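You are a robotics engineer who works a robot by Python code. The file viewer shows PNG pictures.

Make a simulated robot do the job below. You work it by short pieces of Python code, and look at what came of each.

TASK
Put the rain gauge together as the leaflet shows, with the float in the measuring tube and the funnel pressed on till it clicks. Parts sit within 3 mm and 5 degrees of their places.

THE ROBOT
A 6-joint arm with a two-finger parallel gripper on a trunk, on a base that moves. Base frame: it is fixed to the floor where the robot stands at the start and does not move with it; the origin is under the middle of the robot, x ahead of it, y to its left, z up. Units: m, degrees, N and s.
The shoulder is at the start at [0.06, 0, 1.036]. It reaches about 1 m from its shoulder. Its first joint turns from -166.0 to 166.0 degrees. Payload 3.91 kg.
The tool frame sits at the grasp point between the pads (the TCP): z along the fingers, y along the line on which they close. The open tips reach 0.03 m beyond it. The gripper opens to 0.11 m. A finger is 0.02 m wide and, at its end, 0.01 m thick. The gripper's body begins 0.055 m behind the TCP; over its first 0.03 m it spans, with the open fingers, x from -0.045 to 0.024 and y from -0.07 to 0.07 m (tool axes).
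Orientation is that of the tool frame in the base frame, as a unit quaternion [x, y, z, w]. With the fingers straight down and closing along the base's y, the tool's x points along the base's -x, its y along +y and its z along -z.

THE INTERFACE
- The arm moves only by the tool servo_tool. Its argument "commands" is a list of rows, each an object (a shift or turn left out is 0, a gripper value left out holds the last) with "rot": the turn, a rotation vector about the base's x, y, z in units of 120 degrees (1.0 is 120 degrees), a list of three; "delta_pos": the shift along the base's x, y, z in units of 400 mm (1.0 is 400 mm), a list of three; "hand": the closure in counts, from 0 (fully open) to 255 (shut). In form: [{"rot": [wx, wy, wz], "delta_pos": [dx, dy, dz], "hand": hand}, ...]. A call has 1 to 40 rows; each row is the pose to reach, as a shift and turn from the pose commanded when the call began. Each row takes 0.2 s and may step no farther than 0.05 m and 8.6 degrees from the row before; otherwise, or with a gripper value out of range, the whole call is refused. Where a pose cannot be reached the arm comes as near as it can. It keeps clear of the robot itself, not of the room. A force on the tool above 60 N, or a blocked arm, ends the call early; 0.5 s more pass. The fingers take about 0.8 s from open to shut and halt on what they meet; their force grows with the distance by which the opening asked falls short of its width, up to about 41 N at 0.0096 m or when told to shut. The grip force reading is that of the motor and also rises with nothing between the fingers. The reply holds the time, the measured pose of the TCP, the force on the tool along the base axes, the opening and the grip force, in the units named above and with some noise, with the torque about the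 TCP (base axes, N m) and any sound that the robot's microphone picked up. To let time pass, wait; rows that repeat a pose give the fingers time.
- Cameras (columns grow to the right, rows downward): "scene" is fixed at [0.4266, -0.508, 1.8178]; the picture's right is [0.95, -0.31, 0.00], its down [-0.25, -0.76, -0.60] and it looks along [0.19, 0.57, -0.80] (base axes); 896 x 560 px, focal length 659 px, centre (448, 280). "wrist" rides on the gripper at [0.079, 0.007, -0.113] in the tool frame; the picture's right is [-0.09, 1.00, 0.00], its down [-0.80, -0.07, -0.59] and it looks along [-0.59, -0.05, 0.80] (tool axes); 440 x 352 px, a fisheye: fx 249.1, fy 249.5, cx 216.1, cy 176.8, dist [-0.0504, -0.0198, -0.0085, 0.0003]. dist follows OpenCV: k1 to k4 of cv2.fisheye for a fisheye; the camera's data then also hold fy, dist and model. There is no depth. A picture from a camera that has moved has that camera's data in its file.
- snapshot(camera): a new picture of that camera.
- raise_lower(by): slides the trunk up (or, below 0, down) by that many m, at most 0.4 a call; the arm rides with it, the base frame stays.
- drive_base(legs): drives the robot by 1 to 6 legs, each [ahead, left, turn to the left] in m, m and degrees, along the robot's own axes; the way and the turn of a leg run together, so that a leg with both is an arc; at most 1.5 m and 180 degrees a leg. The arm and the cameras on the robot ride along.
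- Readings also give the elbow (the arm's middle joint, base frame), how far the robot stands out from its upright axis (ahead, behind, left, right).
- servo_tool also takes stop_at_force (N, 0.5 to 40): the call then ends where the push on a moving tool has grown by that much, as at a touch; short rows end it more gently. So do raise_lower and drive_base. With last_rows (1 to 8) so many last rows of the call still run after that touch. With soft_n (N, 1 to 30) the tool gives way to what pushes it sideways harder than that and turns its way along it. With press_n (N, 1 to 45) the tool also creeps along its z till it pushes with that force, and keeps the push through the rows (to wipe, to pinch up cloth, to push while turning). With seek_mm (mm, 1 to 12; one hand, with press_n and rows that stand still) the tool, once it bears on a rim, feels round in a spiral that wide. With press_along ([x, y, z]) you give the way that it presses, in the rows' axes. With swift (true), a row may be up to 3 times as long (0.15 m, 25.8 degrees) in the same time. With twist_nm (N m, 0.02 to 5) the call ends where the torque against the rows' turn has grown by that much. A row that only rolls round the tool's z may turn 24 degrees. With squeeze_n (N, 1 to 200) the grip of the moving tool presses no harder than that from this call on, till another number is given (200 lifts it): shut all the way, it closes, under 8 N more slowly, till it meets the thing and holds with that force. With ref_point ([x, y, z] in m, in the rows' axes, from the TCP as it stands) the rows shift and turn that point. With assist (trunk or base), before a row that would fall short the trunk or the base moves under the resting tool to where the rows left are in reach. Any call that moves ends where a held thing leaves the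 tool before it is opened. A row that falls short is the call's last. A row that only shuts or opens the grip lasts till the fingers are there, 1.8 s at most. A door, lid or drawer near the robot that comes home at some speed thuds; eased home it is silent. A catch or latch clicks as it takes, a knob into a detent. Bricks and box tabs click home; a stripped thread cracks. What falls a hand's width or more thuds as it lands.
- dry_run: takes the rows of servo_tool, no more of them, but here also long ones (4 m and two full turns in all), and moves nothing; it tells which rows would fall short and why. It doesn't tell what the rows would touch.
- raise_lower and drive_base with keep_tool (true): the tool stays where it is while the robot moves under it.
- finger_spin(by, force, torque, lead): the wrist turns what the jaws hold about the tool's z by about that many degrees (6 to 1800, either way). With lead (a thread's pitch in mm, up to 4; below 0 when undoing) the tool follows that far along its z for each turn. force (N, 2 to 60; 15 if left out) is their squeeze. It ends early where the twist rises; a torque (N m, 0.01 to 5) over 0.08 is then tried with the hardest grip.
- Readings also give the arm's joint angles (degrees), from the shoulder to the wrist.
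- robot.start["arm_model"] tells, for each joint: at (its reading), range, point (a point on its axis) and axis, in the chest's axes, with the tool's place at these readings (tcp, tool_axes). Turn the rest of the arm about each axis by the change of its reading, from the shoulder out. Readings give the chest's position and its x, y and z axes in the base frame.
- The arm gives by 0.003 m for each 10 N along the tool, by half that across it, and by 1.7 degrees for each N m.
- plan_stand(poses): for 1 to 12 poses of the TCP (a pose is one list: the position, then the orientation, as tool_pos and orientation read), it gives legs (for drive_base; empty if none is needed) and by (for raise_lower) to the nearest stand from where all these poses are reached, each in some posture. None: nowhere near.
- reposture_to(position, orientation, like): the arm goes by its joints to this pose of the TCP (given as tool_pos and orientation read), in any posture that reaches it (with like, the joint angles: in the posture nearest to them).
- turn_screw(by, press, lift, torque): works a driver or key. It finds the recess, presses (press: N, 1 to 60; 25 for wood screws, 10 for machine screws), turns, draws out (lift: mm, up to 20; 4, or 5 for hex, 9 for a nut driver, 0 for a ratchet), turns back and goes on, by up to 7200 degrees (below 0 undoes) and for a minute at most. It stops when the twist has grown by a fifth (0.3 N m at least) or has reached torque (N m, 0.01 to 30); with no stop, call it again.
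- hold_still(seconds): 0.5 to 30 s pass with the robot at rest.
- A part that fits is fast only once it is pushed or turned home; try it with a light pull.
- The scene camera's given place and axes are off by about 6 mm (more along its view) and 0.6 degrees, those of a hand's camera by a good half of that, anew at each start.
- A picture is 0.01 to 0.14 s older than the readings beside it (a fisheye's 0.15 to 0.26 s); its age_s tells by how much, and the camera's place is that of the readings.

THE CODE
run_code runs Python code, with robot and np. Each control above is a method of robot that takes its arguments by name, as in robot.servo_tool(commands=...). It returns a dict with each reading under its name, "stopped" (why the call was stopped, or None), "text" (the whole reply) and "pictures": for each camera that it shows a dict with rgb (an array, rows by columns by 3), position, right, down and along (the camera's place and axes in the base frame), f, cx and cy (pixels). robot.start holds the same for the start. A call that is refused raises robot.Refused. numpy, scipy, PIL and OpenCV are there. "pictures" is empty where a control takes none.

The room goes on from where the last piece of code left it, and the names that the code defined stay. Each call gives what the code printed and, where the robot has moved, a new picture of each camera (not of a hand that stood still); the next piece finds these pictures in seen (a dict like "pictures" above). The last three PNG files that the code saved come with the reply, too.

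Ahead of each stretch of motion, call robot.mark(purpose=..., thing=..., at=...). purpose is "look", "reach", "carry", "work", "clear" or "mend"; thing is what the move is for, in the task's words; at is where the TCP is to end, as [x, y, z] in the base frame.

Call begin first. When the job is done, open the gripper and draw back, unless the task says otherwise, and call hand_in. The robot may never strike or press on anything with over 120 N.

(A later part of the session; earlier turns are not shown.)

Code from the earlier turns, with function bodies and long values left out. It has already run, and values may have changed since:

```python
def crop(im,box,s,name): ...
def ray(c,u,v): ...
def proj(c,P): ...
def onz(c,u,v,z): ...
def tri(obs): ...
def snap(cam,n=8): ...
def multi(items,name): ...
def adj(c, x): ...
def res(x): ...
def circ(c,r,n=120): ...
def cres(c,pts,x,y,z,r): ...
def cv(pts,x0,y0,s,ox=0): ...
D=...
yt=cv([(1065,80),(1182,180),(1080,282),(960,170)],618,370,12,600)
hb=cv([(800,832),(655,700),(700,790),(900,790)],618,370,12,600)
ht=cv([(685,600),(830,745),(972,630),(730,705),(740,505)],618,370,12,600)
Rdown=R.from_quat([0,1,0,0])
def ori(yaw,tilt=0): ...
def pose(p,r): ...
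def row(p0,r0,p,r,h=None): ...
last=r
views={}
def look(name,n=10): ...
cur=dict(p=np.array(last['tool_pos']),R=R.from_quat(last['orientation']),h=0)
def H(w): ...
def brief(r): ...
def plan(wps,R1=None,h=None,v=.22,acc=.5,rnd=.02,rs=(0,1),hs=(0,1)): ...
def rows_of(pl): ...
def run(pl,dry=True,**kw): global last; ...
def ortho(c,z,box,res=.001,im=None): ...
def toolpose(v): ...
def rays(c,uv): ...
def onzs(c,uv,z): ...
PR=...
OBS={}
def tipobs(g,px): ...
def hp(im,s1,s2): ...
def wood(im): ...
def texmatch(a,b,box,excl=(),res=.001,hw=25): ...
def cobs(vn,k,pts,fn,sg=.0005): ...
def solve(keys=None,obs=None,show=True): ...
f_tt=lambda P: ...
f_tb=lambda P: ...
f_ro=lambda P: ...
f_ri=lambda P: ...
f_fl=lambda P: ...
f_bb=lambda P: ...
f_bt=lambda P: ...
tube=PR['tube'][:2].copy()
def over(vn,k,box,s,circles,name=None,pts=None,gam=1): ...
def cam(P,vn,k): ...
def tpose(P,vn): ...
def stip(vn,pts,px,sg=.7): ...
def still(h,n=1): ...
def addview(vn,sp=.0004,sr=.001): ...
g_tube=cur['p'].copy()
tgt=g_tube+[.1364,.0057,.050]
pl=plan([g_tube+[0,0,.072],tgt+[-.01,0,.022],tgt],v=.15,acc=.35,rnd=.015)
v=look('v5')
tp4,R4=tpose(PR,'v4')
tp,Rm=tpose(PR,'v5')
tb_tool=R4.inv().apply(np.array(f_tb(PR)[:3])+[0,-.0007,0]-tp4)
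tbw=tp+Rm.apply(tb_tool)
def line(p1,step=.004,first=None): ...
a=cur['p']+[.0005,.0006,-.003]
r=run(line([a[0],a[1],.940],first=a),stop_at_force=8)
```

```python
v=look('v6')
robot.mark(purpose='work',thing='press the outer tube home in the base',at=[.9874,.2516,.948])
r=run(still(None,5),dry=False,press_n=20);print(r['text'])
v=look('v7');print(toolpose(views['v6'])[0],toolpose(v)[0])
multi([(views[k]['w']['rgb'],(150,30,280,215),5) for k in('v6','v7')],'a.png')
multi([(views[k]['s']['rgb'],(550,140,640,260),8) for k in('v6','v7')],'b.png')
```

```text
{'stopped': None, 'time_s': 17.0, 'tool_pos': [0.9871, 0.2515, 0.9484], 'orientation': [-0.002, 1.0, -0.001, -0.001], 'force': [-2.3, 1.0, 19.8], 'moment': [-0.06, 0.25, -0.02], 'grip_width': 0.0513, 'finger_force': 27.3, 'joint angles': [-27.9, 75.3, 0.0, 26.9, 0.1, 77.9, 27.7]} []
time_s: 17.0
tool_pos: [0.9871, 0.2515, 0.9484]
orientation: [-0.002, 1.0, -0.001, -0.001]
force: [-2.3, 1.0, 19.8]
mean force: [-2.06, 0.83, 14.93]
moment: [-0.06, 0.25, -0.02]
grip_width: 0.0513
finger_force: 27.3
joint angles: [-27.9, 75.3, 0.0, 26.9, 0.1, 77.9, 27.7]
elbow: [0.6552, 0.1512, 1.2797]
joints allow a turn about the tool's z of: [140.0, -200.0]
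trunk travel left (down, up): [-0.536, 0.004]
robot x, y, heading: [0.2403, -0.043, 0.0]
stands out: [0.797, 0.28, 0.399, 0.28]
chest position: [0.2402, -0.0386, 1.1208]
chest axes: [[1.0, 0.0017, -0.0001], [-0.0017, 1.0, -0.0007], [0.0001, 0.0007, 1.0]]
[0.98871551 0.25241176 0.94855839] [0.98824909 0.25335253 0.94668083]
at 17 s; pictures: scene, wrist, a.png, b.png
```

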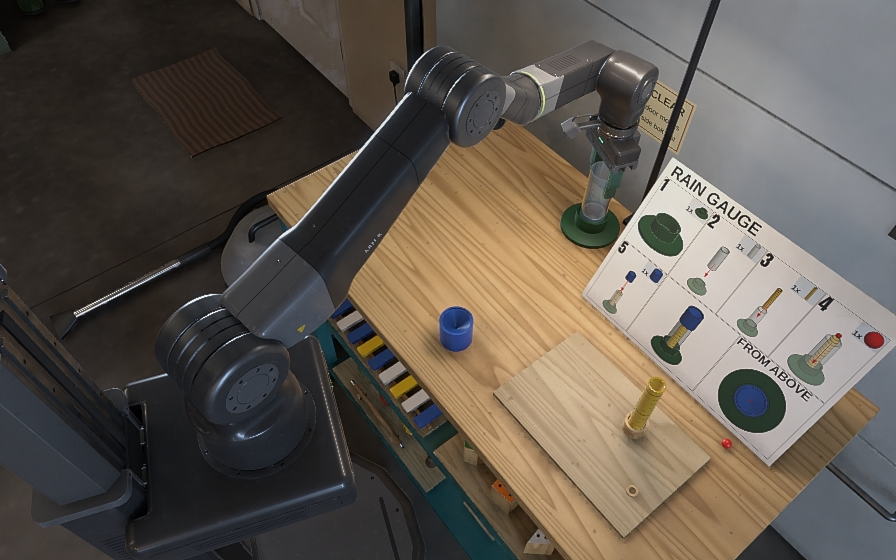

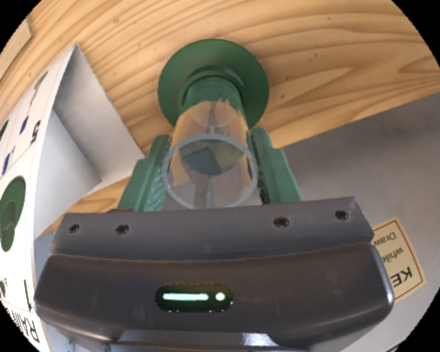

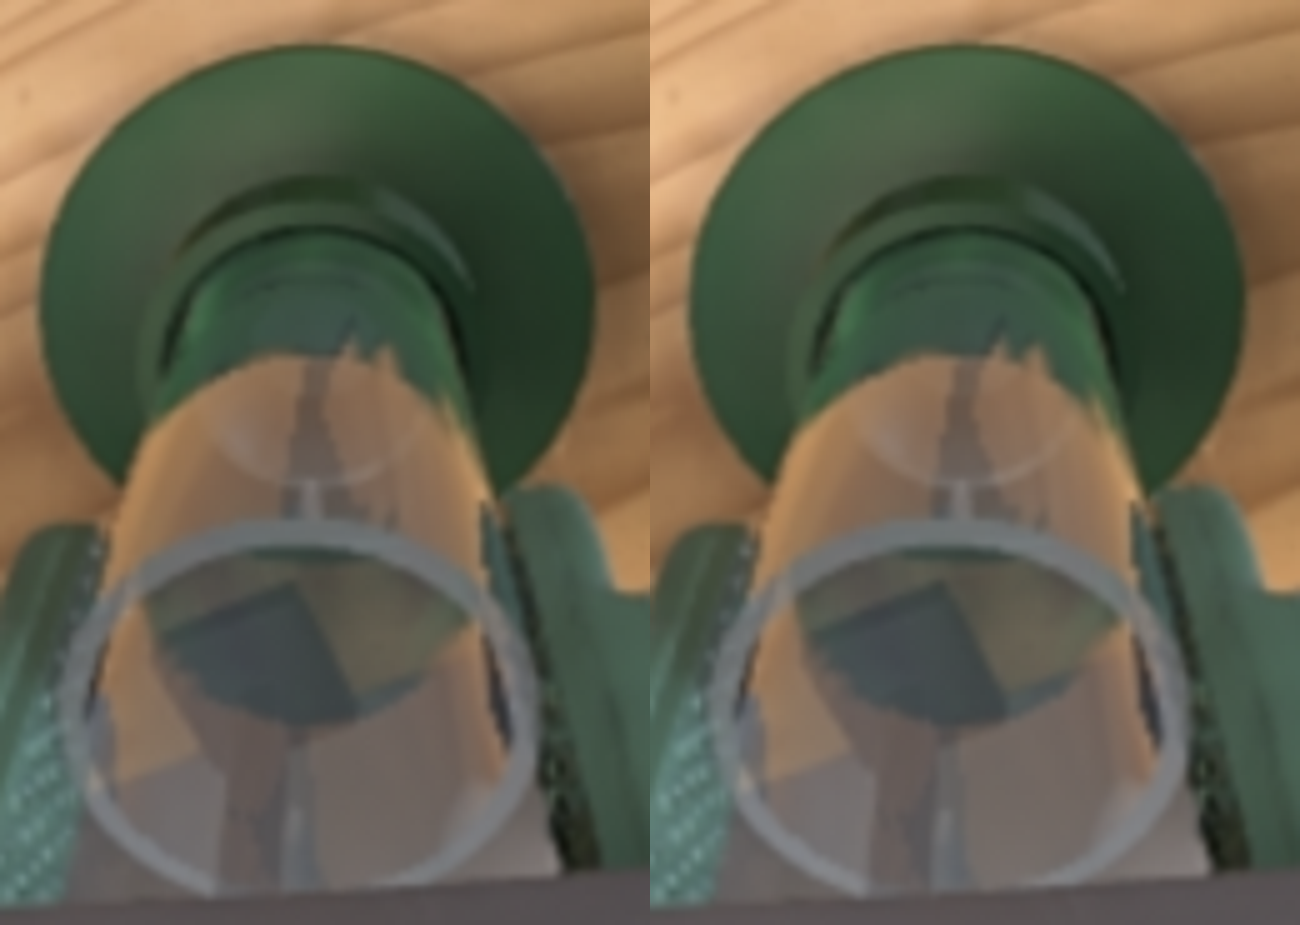

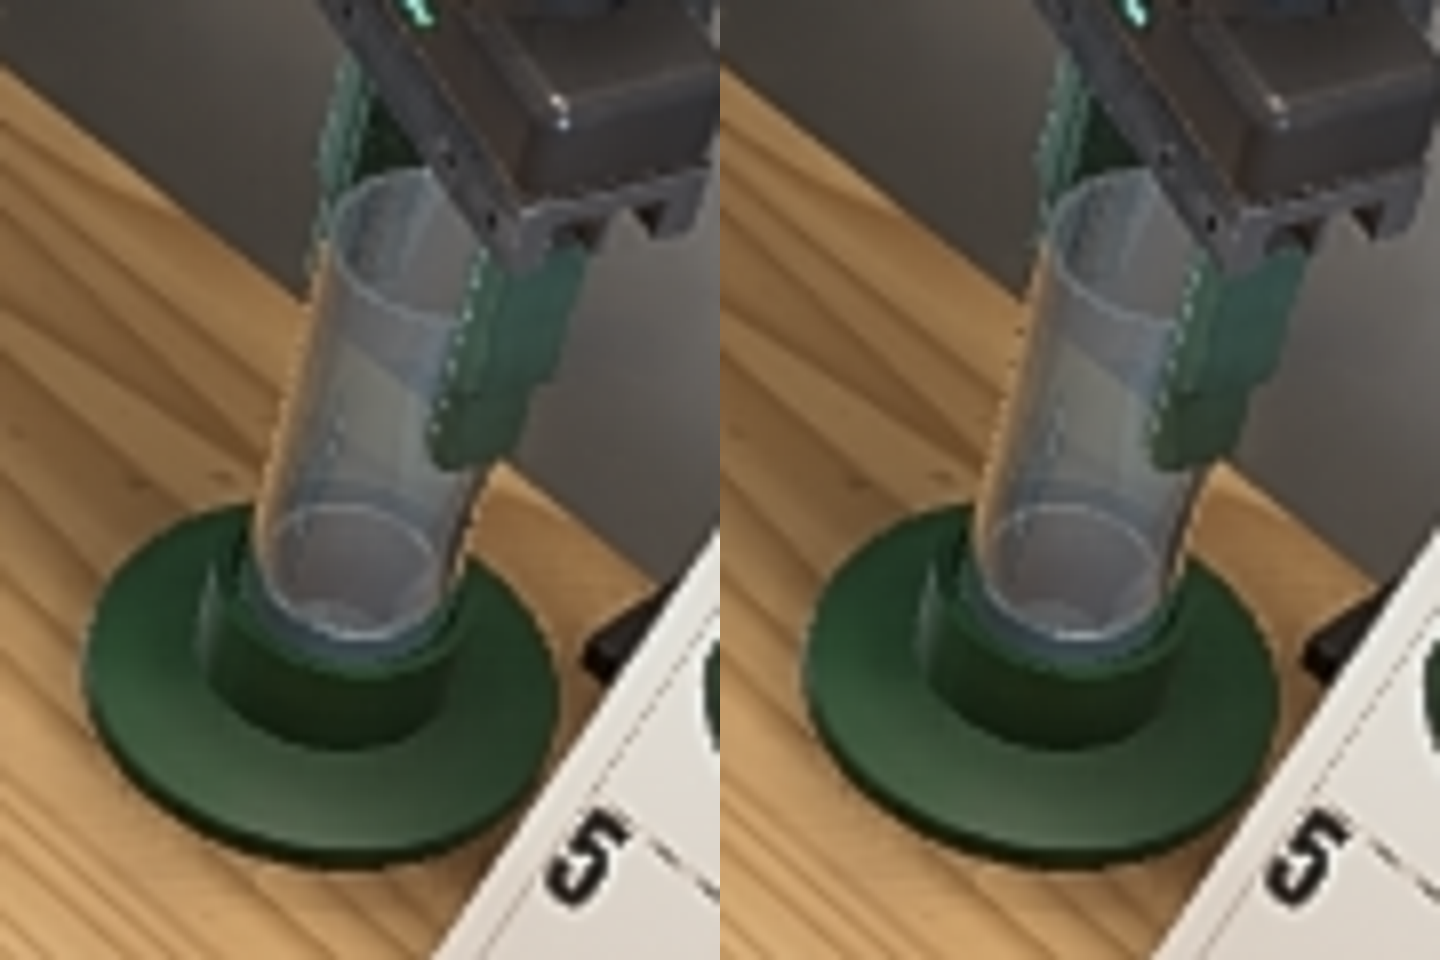

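```python
PR['yel']=np.array([.862,-.175,.157,.0137]);PR['hold']=np.array([.862,-.175,.0315,.019]);PR['zb']=np.array([.006])
f_yt=lambda P:(*P['yel'][:2],P['zt'][0]+P['yel'][2],P['yel'][3]);f_ht=lambda P:(*P['hold'][:2],P['zt'][0]+P['hold'][2],P['hold'][3]);f_hb=lambda P:(*P['hold'][:2],P['zt'][0]+P['zb'][0],P['hold'][3])
OBS['s_yt']=cobs('v0','s',yt,f_yt,.0006);OBS['s_ht']=cobs('v0','s',ht,f_ht,.0008);OBS['s_hb']=cobs('v0','s',hb,f_hb,.001)
OBS['p_y']=lambda P:np.r_[(P['yel'][:2]-P['hold'][:2])/.001,(P['zb']-.006)/.002]
PR['fun']=np.array([.642,.085,.0557,.03]);f_ft=lambda P:(*P['fun'][:2],P['zt'][0]+P['fun'][2],P['fun'][3]);f_fb=lambda P:(*P['fun'][:2],P['zt'][0],P['fun'][3])
OBS['s_ft']=cobs('v0','s',D['funnel'][0],f_ft,.0006);OBS['s_fb']=cobs('v0','s',D['funnel'][1],f_fb,.0008)
solve(['yel','hold','zb','fun'],['s_yt','s_ht','s_hb','p_y','s_ft','s_fb'])
for z in(1.12,1.14,1.16,1.18):print(z,robot.dry_run(commands=[row(cur['p'],cur['R'],[.988,.252,z+.006],ori(0))])['text'][:90])
Sc=cam(PR,'v0','s');zt=PR['zt'][0]
A=onz(Sc,582,296,zt);B=onz(Sc,769,467,zt);ex=(B-A)/np.linalg.norm(B-A)
d=ray(Sc,672,157);t=((A-Sc['position'])@ex)/(d@ex);TL=Sc['position']+t*d;LA,LB,LTL=A,B,TL;print(A,B,TL)
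```

```text
yel [0.8631, -0.1722, 0.1572, 0.0136] +- [1.4, 1.1, 2.8, 0.3]
hold [0.8628, -0.1719, 0.0316, 0.0189] +- [1.2, 0.9, 2.7, 0.4]
zb [0.006] +- [2.0]
fun [0.6444, 0.0883, 0.0556, 0.0298] +- [0.3, 0.7, 1.2, 0.2]
{'s_yt': 0.33, 's_ht': 0.58, 's_hb': 0.55, 'p_y': 0.21, 's_ft': 0.32, 's_fb': 0.66}
1.12 every row is in reach
1.14 every row is in reach
1.16 every row is in reach
1.18 every row is in reach
[0.89981289 0.09998826 0.79592204] [ 1.03864205 -0.2965836   0.79592204] [1.03581358 0.14759845 1.06626757]
at 17 s; pictures: scene, wrist
```

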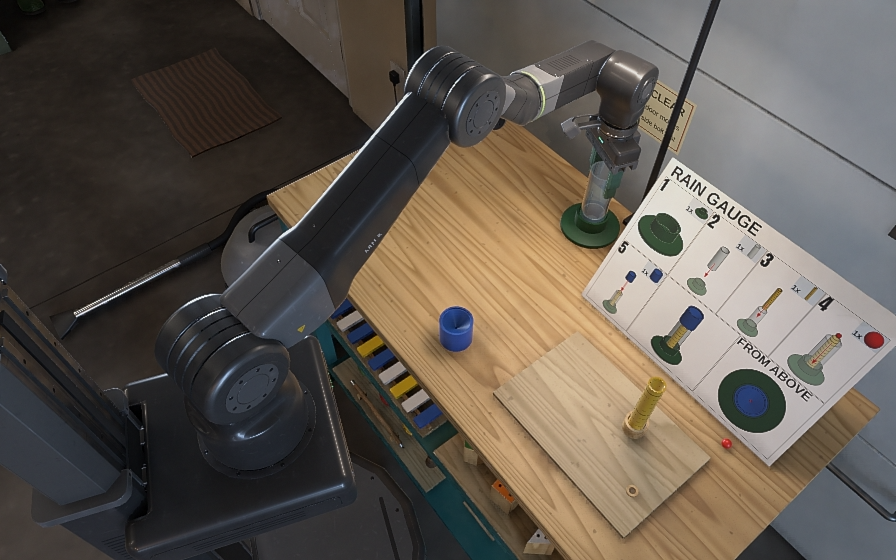

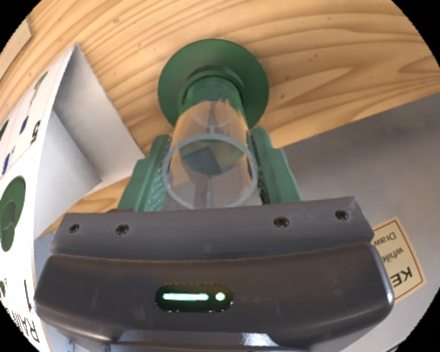

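```python
def boxpts(x0,x1,y0,y1,z0,z1,n=6): return np.array(np.meshgrid(np.linspace(x0,x1,n),np.linspace(y0,y1,n),np.linspace(z0,z1,n))).reshape(3,-1).T
def clear(pl,held=None,g=.08):
    G=np.r_[boxpts(-.012,.012,-g/2-.015,g/2+.015,-.055,.03),boxpts(-.045,.024,-.07,.07,-.085,-.055),boxpts(-.07,.10,-.07,.07,-.15,-.085),boxpts(-.055,.055,-.06,.06,-.26,-.15)]
    if held is not None:G=np.r_[G,held]
    e1=LB-LA;e2=LTL-LA;m=[]
    for p,Rm,h in pl:
        Q=p+Rm.apply(G)-LA;a=np.clip(Q@e1/(e1@e1),0,1);b=np.clip(Q@e2/(e2@e2),0,1)
        m.append(np.linalg.norm(Q-a[:,None]*e1-b[:,None]*e2,axis=1).min())
    print('leaflet clearance',round(min(m),3),'row',int(np.argmin(m)),'of',len(pl));return min(m)
gauge=np.array([.9875,.252])
cur['p']=np.array([.9875,.252,.9428]);cur['R']=ori(0)
robot.mark(purpose='clear',thing='outer tube',at=[.9875,.252,1.0])
p=np.array([*gauge,.948])
run([(p,ori(0),None),(p,ori(0),H(.07))],dry=False)
yel=PR['yel'][:2].copy()
pl=plan([[*gauge,1.02],[.885,.15,1.03],[yel[0],yel[1]+.02,1.03],[*yel,1.002]],ori(0),H(.045),rnd=.018,hs=(.3,.8))
if last['grip_width']>.064 and clear(pl)>.025:
    robot.mark(purpose='reach',thing='measuring tube',at=[*map(float,yel),.97])
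    run(pl+[pl[-1]]*2)
    v=look('v8');addview('v8',.0007,.0015);print(cur['p'],toolpose(v)[0],(toolpose(v)[1]*Rdown.inv()).as_rotvec(degrees=True))
    over('v8','w',(120,20,300,200),6,[f(PR) for f in(f_yt,f_ht)],'a.png')
    over('v8','s',(600,300,740,460),7,[f(PR) for f in(f_yt,f_ht)],'b.png');
```

```text
{'stopped': None, 'time_s': 17.9, 'tool_pos': [0.9881, 0.2522, 0.9438], 'orientation': [-0.002, 1.0, -0.001, -0.001], 'force': [0.6, -0.2, 0.7], 'moment': [-0.04, -0.02, 0.0], 'grip_width': 0.0704, 'finger_force': 0.0, 'joint angles': [-27.9, 75.1, 0.0, 27.7, 0.0, 77.2, 27.7]} []
leaflet clearance 0.028 row 2 of 15
{'stopped': None, 'time_s': 22.0, 'tool_pos': [0.8638, -0.172, 0.9978], 'orientation': [0.001, 1.0, 0.0, -0.003], 'force': [-0.6, -0.1, -0.2], 'moment': [-0.03, -0.02, 0.0], 'grip_width': 0.0462, 'finger_force': 0.1, 'joint angles': [6.7, 49.7, 0.0, 72.2, -0.1, 58.2, -6.6]} []
[ 0.8630604  -0.17215662  1.002     ] [ 0.86463109 -0.17087179  0.9969051 ] [ 0.07217984  0.28283566 -0.08378027]
at 22 s; pictures: scene, wrist, a.png, b.png
```

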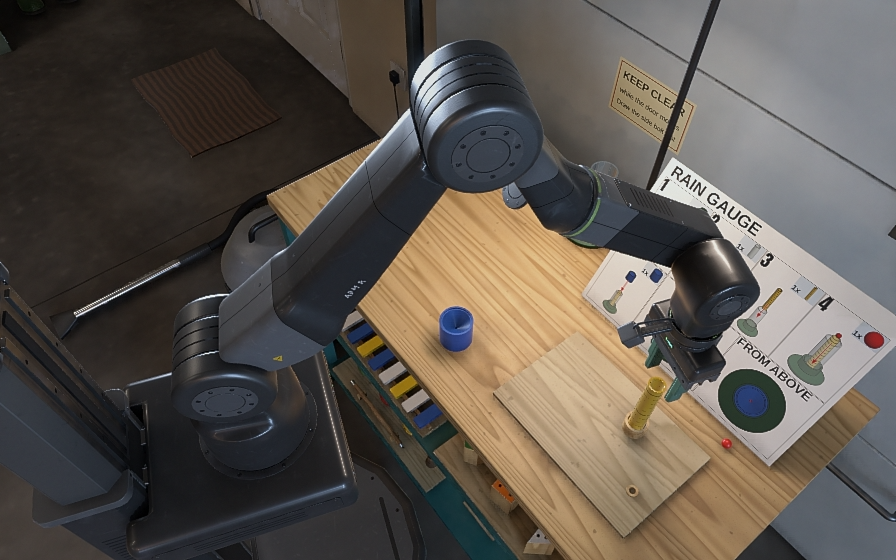

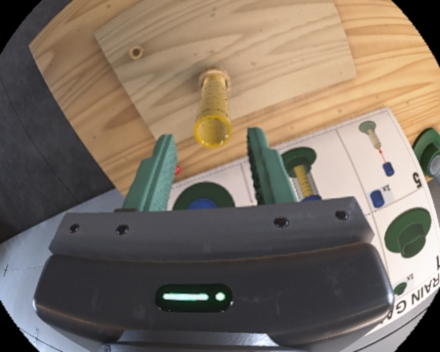

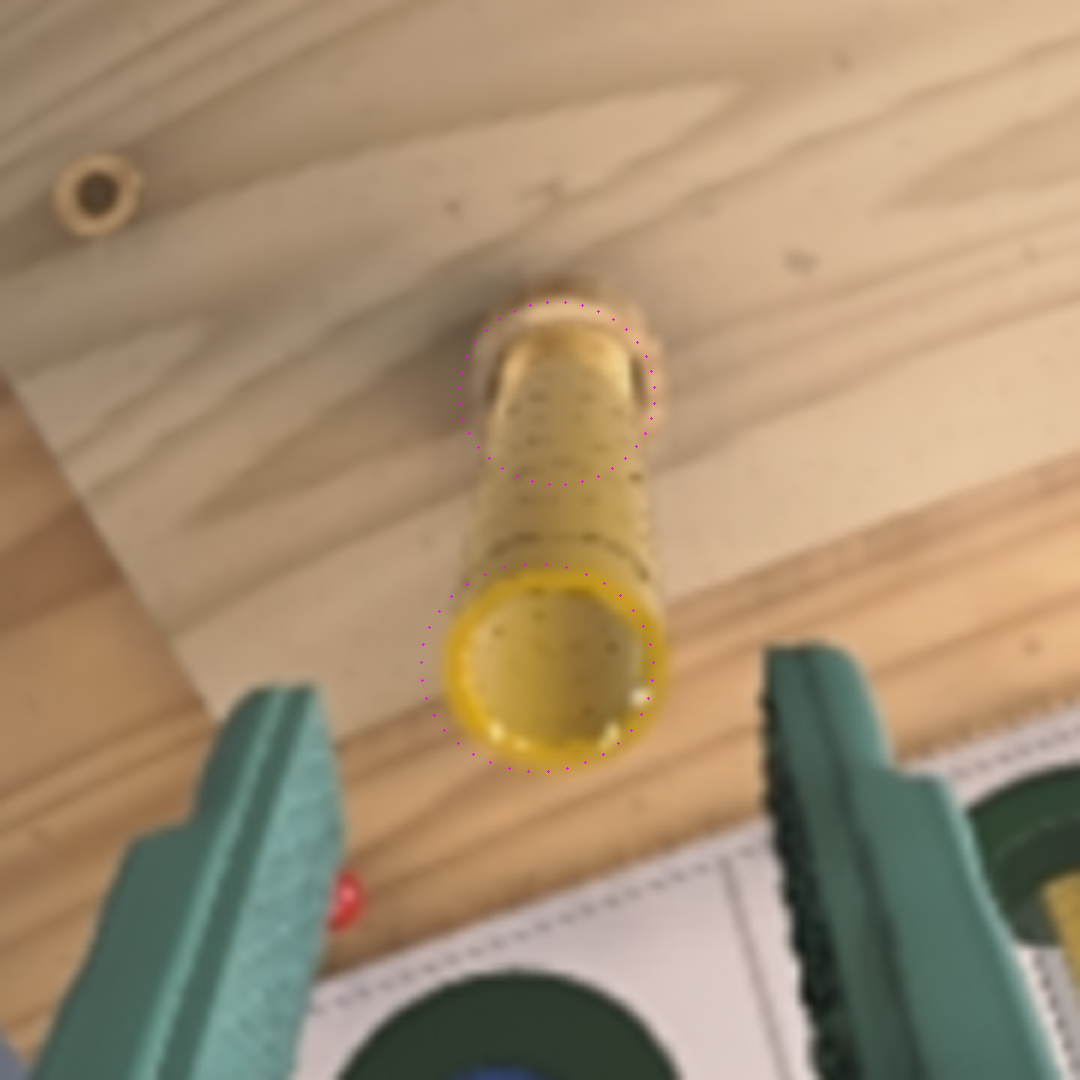

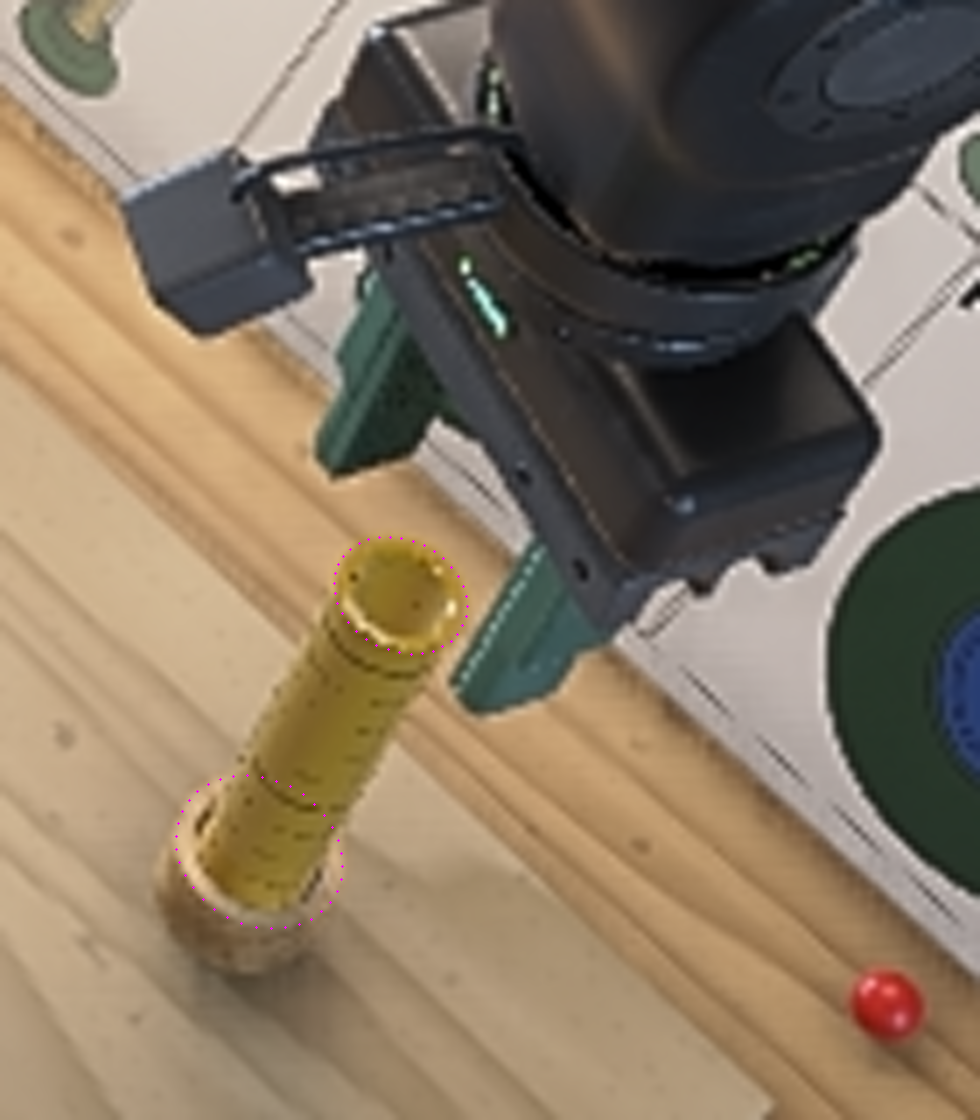

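```python
cur['p']=cur['p']+[.0006,0,-.0042]
OBS['w8_yt']=cobs('v8','w',cv([(555,570),(672,665),(560,771),(444,668),(478,598),(637,598),(640,740),(478,742)],120,20,6),f_yt,.0004) if False else cobs('v8','w',cv([(555,570),(672,665),(560,771),(444,668),(478,598),(637,598),(640,740),(478,742)],120,20,6),f_yt,.0004)
OBS['w8_ht']=cobs('v8','w',cv([(565,298),(665,390),(470,385),(640,325),(500,322)],120,20,6),f_ht,.0007)
OBS['tip8']=tipobs(.0462,np.array(cv([(317,684),(346,832),(765,648),(764,795)],120,20,6)))
OBS['st8']=stip('v8',[[.0095,.0231,.0295],[-.0095,.0231,.0295],[.0095,-.0231,.0295]],np.array(cv([(332,479),(412,452),(450,686)],600,300,7)))
PR['ball']=np.array([.992,-.243,.008])
OBS['s_ball']=lambda P:np.r_[(proj(cam(P,'v0','s'),[*P['ball'][:2],P['zt'][0]+P['ball'][2]])[0]-[726.75,443.5])/.3,(P['ball'][2]-.008)/.0005]
for it in range(2):
    OBS['tex8']=texmatch(('v0','s'),('v8','w'),(.6,1.15,-.45,.4),[(*tube,.032,.145),(*yel,.02,.16)],hw=20)
    solve(show=it==1)
print(tpose(PR,'v8')[0]-cur['p'])
over('v8','w',(120,20,300,200),6,[f(PR) for f in(f_yt,f_ht)]+[(*PR['ball'][:2],PR['zt'][0]+.008,.008)],'a.png');
```

```text
('v0', 's') ('v8', 'w') 73 patches
('v0', 's') ('v8', 'w') 71 patches
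xs [0.004, -0.0026, 0.0113, -0.0037, 0.0047, 0.0048] +- [1.7, 1.5, 2.2, 1.2, 1.3, 1.1]
xw [0.0042, 0.0011, 0.0011, 0.0029, -0.0036, -0.0044] +- [0.2, 0.4, 0.6, 1.5, 1.2, 1.3]
zt [0.7963] +- [0.9]
fw [0.0094, 0.0292] +- [0.1, 0.7]
tube [0.8524, 0.2478, 0.1399, 0.0259] +- [0.5, 0.5, 0.5, 0.2]
base [0.9885, 0.2531, 0.044, 0.033, 0.0265, 0.017, 0.0589, 0.0096] +- [0.7, 0.5, 0.6, 0.3, 0.3, 0.8, 0.3, 0.8]
d_v1 [0.0002, 0.002, -0.0015, 0.0011, -0.0016, 0.0018] +- [1.3, 1.3, 1.4, 2.2, 2.8, 1.5]
d_v2 [0.0016, 0.0021, -0.0021, -0.0009, -0.0005, 0.0005] +- [0.5, 0.5, 0.4, 1.1, 1.7, 0.9]
d_v3 [0.0001, 0.0007, 0.0015, 0.0007, 0.0007, 0.0009] +- [0.4, 0.4, 0.4, 1.0, 1.4, 0.8]
d_v4 [-0.0002, 0.0002, -0.0001, -0.0003, 0.0004, 0.0002] +- [0.4, 0.4, 0.3, 0.8, 0.9, 0.8]
d_v5 [-0.0004, -0.0001, 0.0007, 0.0005, 0.0004, -0.0009] +- [0.5, 0.5, 0.5, 1.2, 1.4, 0.9]
yel [0.8632, -0.1707, 0.1572, 0.0132] +- [0.9, 0.8, 1.4, 0.2]
hold [0.8623, -0.1706, 0.0323, 0.0189] +- [0.9, 0.9, 1.7, 0.3]
zb [0.0069] +- [1.4]
fun [0.6449, 0.0891, 0.0554, 0.0297] +- [0.6, 0.9, 1.2, 0.2]
d_v8 [-0.0, -0.0009, -0.0, -0.0006, -0.0007, 0.0012] +- [0.6, 0.8, 0.4, 1.1, 1.3, 0.9]
ball [0.9919, -0.2416, 0.008] +- [1.0, 1.1, 0.5]
{'prior': 0.95, 'tip0': 0.74, 'tip2': 0.57, 'st0': 1.7, 'st1': 2.24, 'st2': 1.2, 's_tt': 0.92, 's_tb': 0.91, 's_ro': 0.69, 's_ri': 1.1, 's_fl': 0.77, 's_bb': 1.32, 's_bt': 2.13, 'w2_tt': 0.57, 'w2_tb': 0.59, 'w2_ro': 0.73, 'w2_ri': 0.95, 'w2_fl': 0.77, 'w2_bt': 1.27, 'w2_bb': 1.09, 'tex1': 0.32, 'tex2': 0.17, 'pd_v1': 0.31, 'pd_v2': 0.35, 'pd_v3': 0.2, 'tip3': 1.09, 'w3_tt': 0.87, 'w3_tb': 1.74, 'tex3': 0.22, 'tex23': 0.51, 'pd_v4': 0.35, 'tex4': 0.17, 'tex34': 0.3, 'pd_v5': 0.58, 'tex5': 0.12, 'tex45': 0.14, 's_yt': 0.68, 's_ht': 0.58, 's_hb': 0.63, 'p_y': 0.58, 's_ft': 0.31, 's_fb': 0.66, 'pd_v8':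 0.66, 'w8_yt': 0.29, 'w8_ht': 0.48, 'tip8': 1.3, 'st8': 1.23, 's_ball': 0.0, 'tex8': 0.21}
[ 0.00092588  0.00039737 -0.00090604]
at 22 s; pictures: a.png
```

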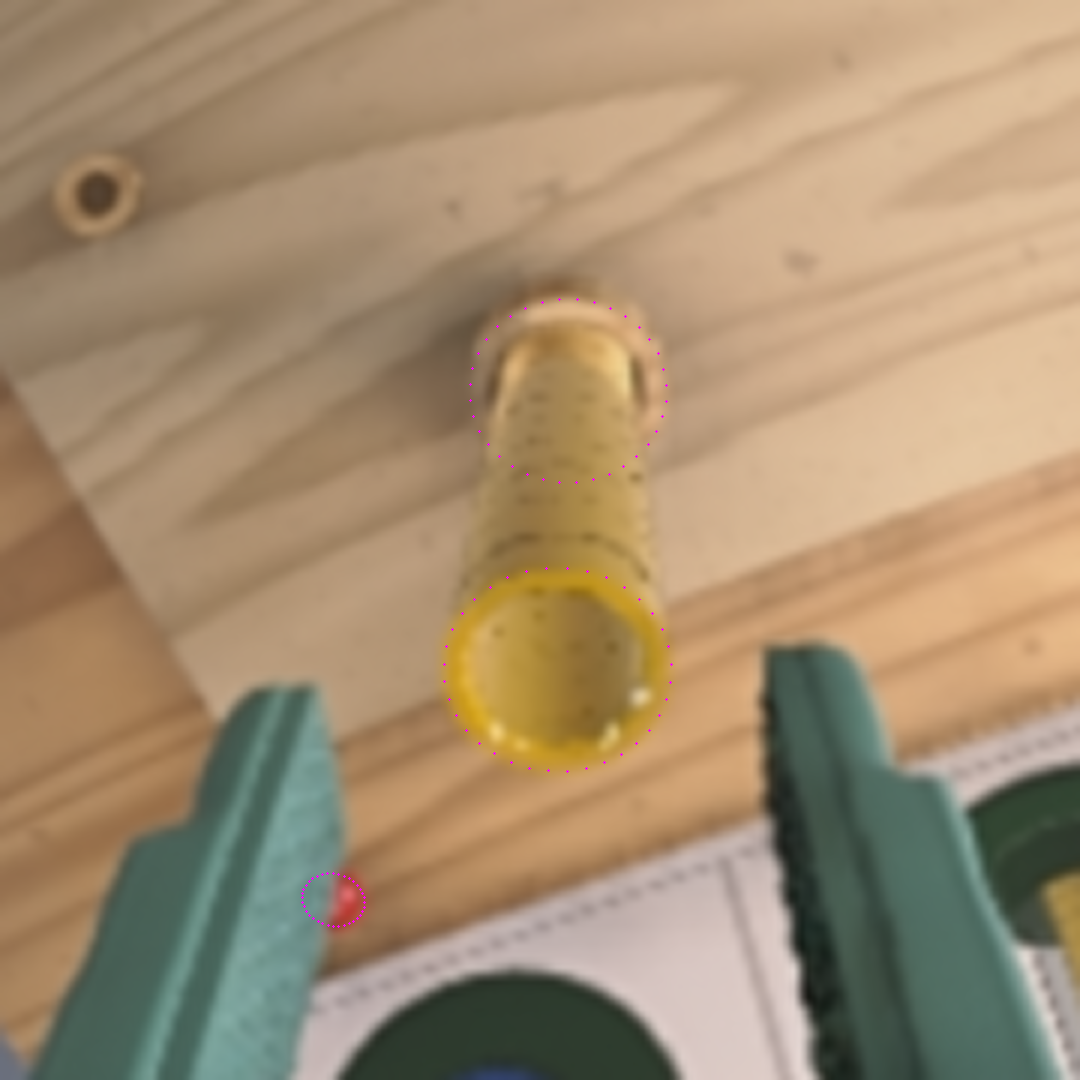

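```python
OFF=np.array([.0008,.0006,-.0008])
g_y=np.array([*PR['yel'][:2],PR['zt'][0]+PR['yel'][2]-.012+.0295])-OFF
robot.mark(purpose='reach',thing='measuring tube',at=[float(x) for x in g_y])
pl=plan([g_y],h=H(.036),v=.08)
run(pl+[(g_y,ori(0),None)]+[(g_y,ori(0),255)]*2,squeeze_n=25)
v=look('v9');addview('v9',.0007,.0015);print(cur['p'],toolpose(v)[0],(toolpose(v)[1]*Rdown.inv()).as_rotvec(degrees=True))
over('v9','w',(150,55,280,185),8,[f(PR) for f in(f_yt,f_ht)],'a.png')
over('v9','s',(610,340,720,455),9,[f(PR) for f in(f_yt,f_ht)],'b.png');
```

```text
{'stopped': None, 'time_s': 23.9, 'tool_pos': [0.8622, -0.1695, 0.9712], 'orientation': [0.001, 1.0, 0.0, -0.003], 'force': [-0.9, -0.2, 0.5], 'moment': [0.0, 0.0, 0.0], 'grip_width': 0.0244, 'finger_force': 23.5, 'joint angles': [6.6, 51.8, 0.0, 73.4, -0.2, 54.9, -6.5]} []
[ 0.86236519 -0.17125558  0.97179346] [ 0.86310739 -0.17020167  0.97147236] [-0.08152784  0.1000642   0.04331752]
at 24 s; pictures: scene, wrist, a.png, b.png
```

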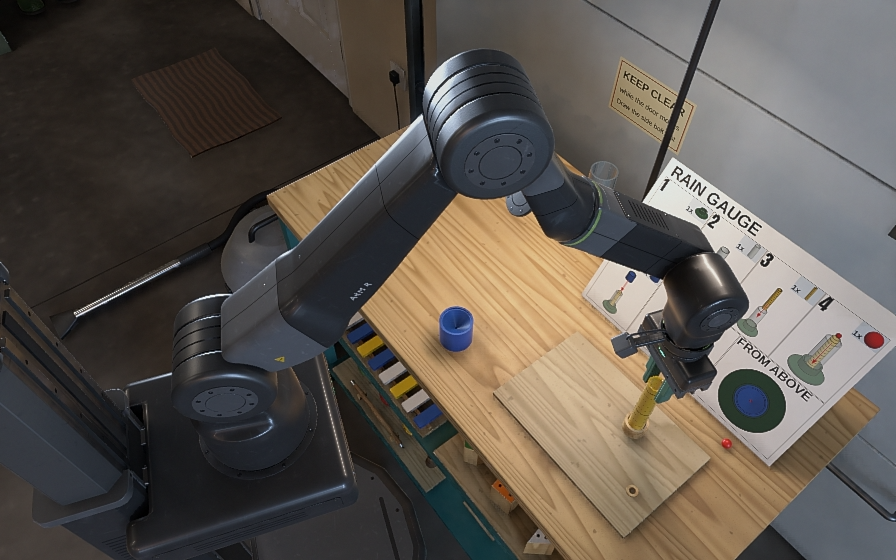

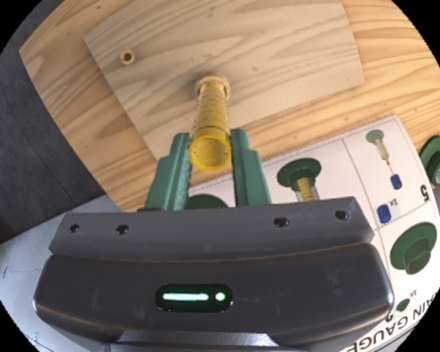

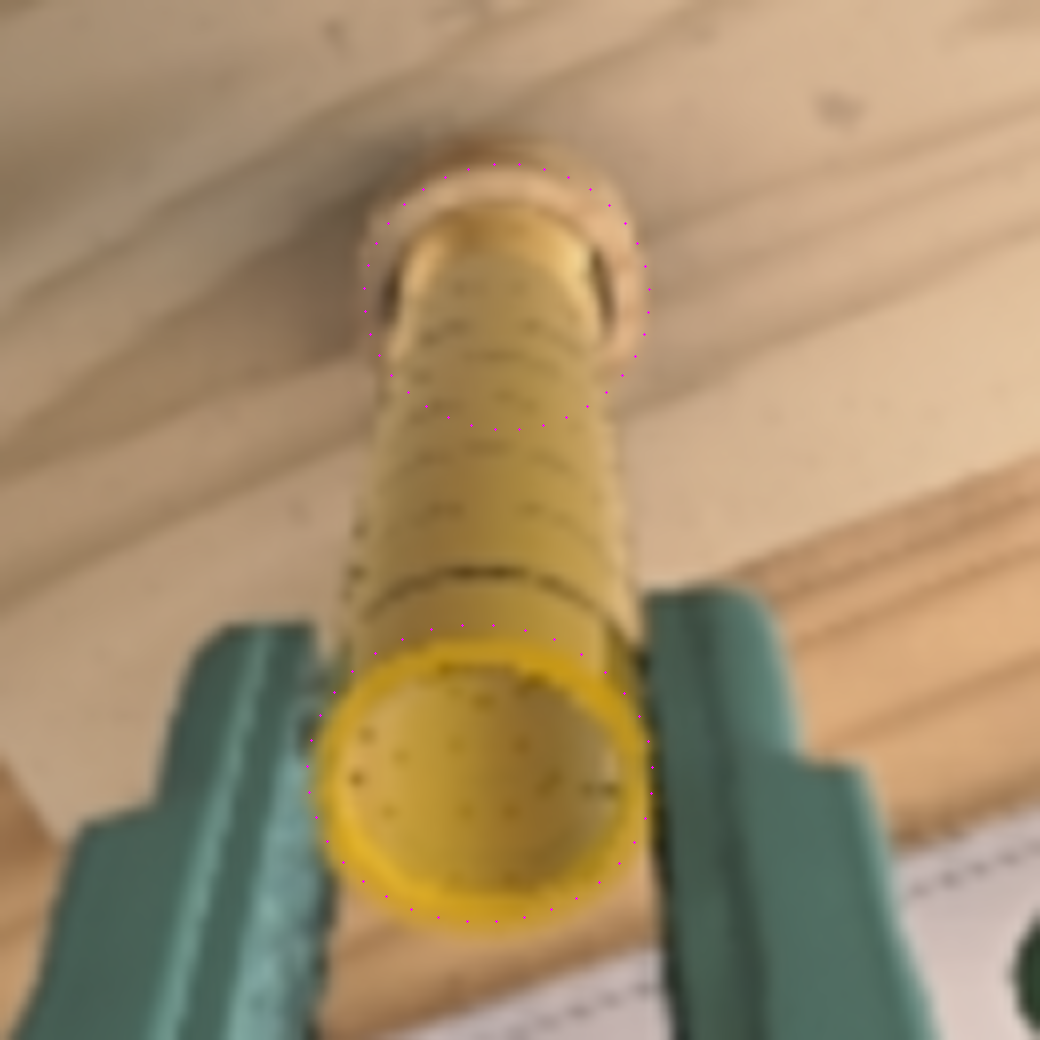

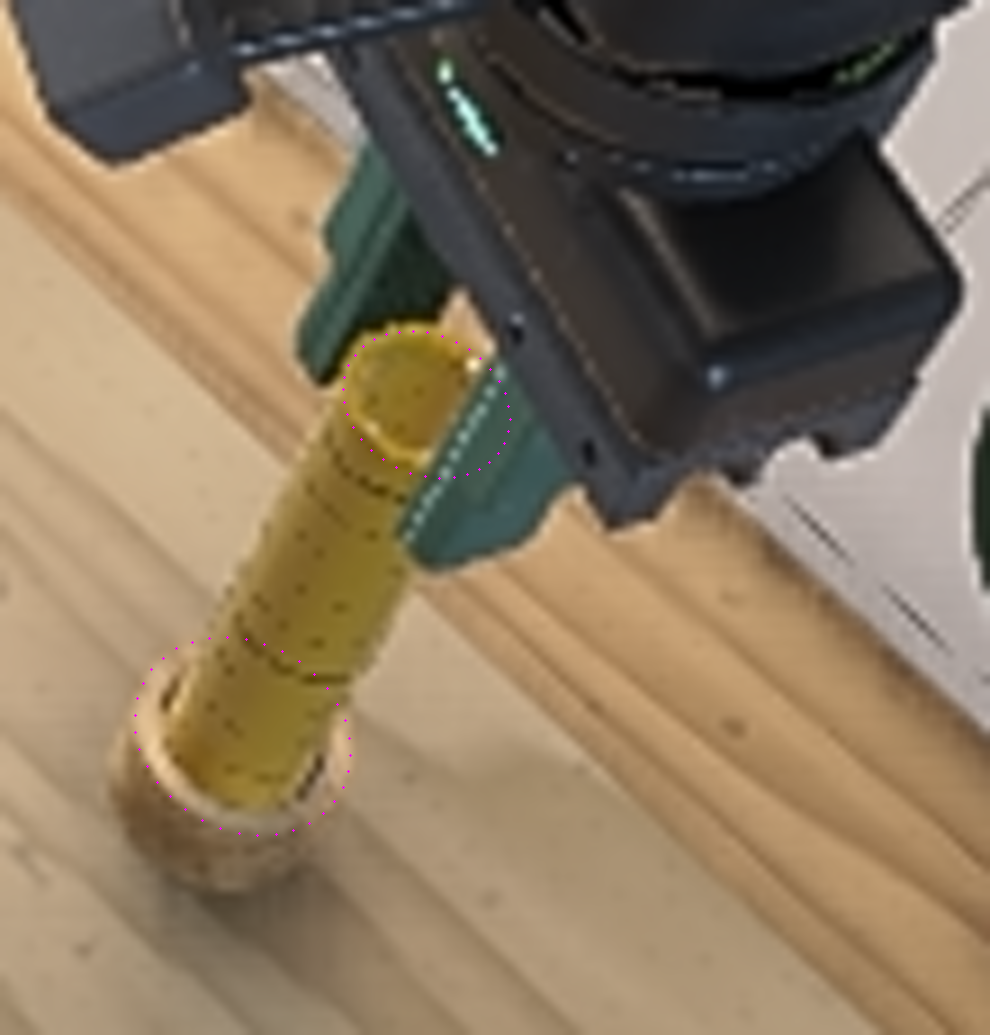

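```python
gauge=PR['base'][:2]-OFF[:2]
pl=plan([g_y+[0,0,.085],[.885,.15,1.145],[*gauge,1.145],[*gauge,1.133]],v=.2,acc=.35,rnd=.018)
if clear(pl,boxpts(-.013,.013,-.013,.013,.02,.17),g=.025)>.03:
    robot.mark(purpose='carry',thing='measuring tube into the outer tube',at=[*map(float,gauge),.986])
    run(pl+[pl[-1]]*2)
    v=look('v10');addview('v10',.0007,.0015);print(cur['p'],toolpose(v)[0],(toolpose(v)[1]*Rdown.inv()).as_rotvec(degrees=True))
    PR['out']=np.array([*PR['base'][:2],.157,.026]);f_ot=lambda P:(*P['out'][:2],P['zt'][0]+P['out'][2],P['out'][3])
    tp,Rm=tpose(PR,'v10');yb=tp+Rm.apply([0,0,.168])
    over('v10','w',(165,25,265,180),8,[f(PR) for f in(f_ot,f_bt)]+[(*yb,.013)],'a.png',gam=.8)
    over('v10','s',(550,70,670,255),7,[f(PR) for f in(f_ot,f_bt)]+[(*yb,.013)],'b.png',gam=.8);
```

```text
leaflet clearance 0.067 row 12 of 17
{'stopped': None, 'time_s': 28.5, 'tool_pos': [0.9867, 0.2528, 1.1331], 'orientation': [0.001, 1.0, -0.001, -0.003], 'force': [0.8, -0.6, -0.3], 'moment': [0.02, -0.01, 0.01], 'grip_width': 0.0243, 'finger_force': 23.6, 'joint angles': [-28.0, 67.8, 0.0, 12.8, -0.1, 99.5, 28.0]} []
[0.98765379 0.25248233 1.133     ] [0.98779366 0.25250089 1.13318707] [-0.20373531  0.10020598 -0.0706118 ]
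at 28 s; pictures: scene, wrist, a.png, b.png
```

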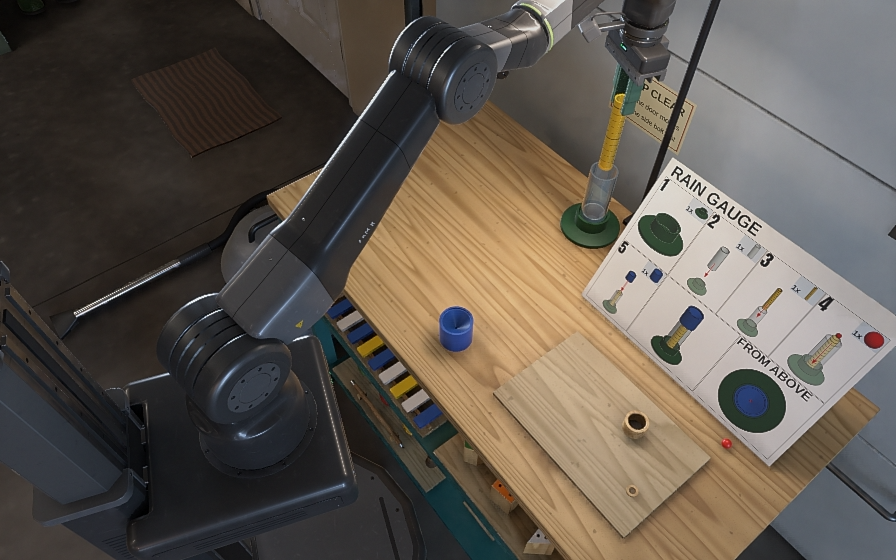

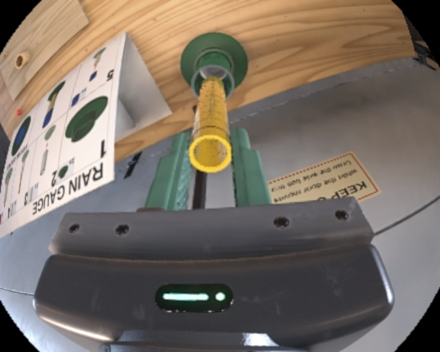

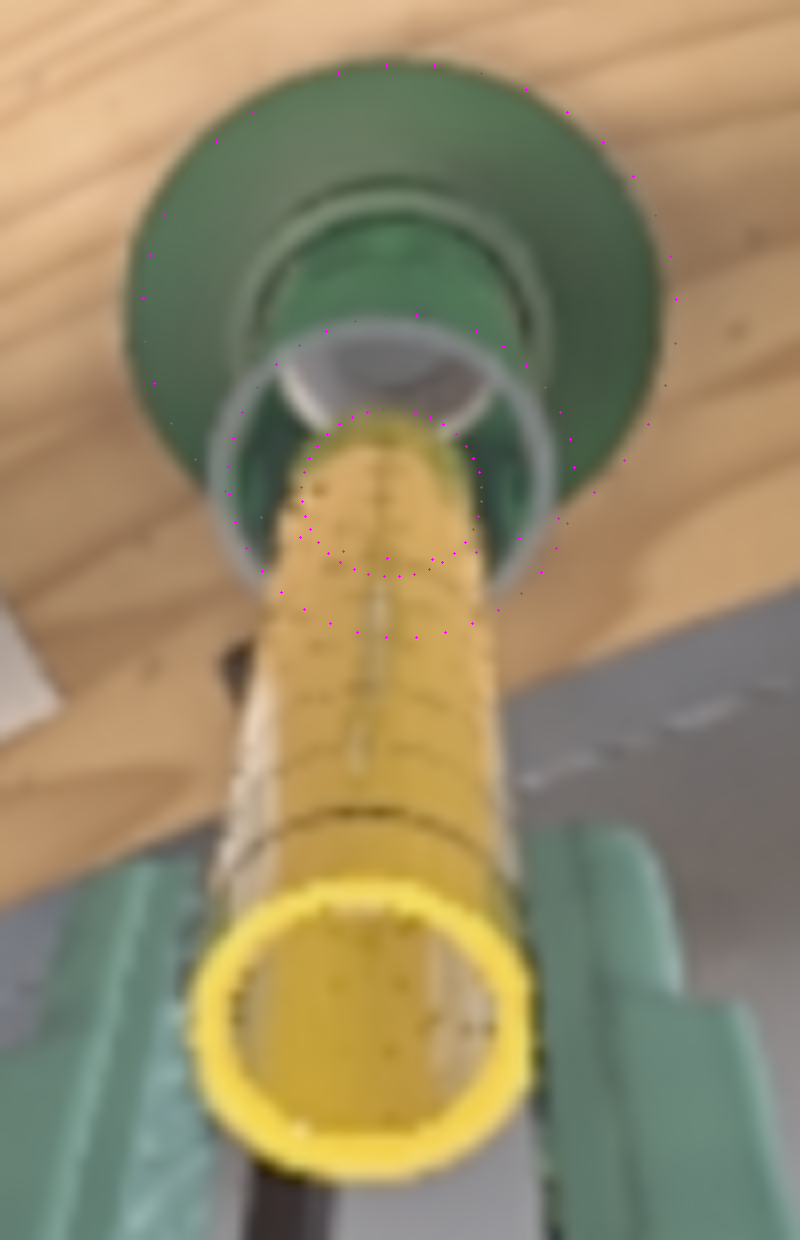

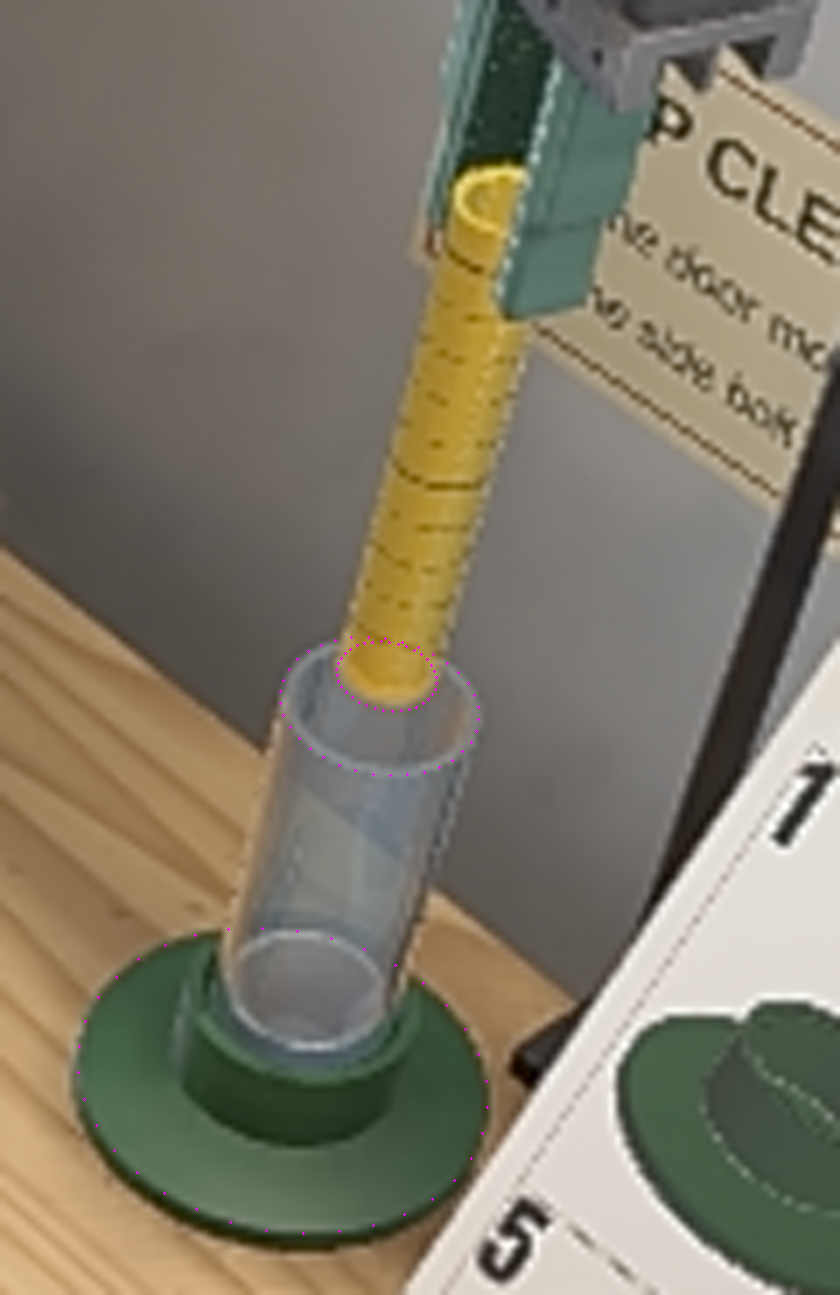

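```python
run(plan([[*gauge,1.024]],v=.1,acc=.3))
if not last['stopped']:
    r=run(line([*gauge,.978]),stop_at_force=5)
v=look('v11');addview('v11',.0007,.0015);print(cur['p'],toolpose(v)[0],(toolpose(v)[1]*Rdown.inv()).as_rotvec(degrees=True))
over('v11','w',(150,30,280,190),7,[f(PR) for f in(f_ot,f_bt)],'a.png',gam=.8)
over('v11','s',(550,130,650,255),9,[f(PR) for f in(f_ot,f_bt)],'b.png',gam=.8);
```

```text
{'stopped': None, 'time_s': 30.3, 'tool_pos': [0.9878, 0.2513, 1.0252], 'orientation': [0.001, 1.0, -0.001, -0.003], 'force': [0.1, 0.2, 0.2], 'moment': [-0.04, 0.02, -0.03], 'grip_width': 0.0243, 'finger_force': 23.2, 'joint angles': [-27.9, 70.2, 0.0, 24.9, -0.1, 85.0, 28.0]} []
{'stopped': "stopped in row 12: the force on the tool changed by as much as was asked; the commanded pose now lies on the row's line, as far along as the tool got", 'time_s': 33.2, 'tool_pos': [0.9875, 0.253, 0.9868], 'orientation': [0.001, 1.0, -0.001, 0.0], 'force': [1.1, 0.3, 0.2], 'moment': [0.08, -0.04, -0.01], 'grip_width': 0.0243, 'finger_force': 23.0, 'joint angles': [-28.0, 72.4, 0.0, 26.5, 0.0, 81.2, 28.0]} []
[0.9875 0.253  0.9868] [0.98794951 0.25319046 0.98614685] [-0.09189109 -0.02630401 -0.02053757]
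at 33 s; pictures: scene, wrist, a.png, b.png
```

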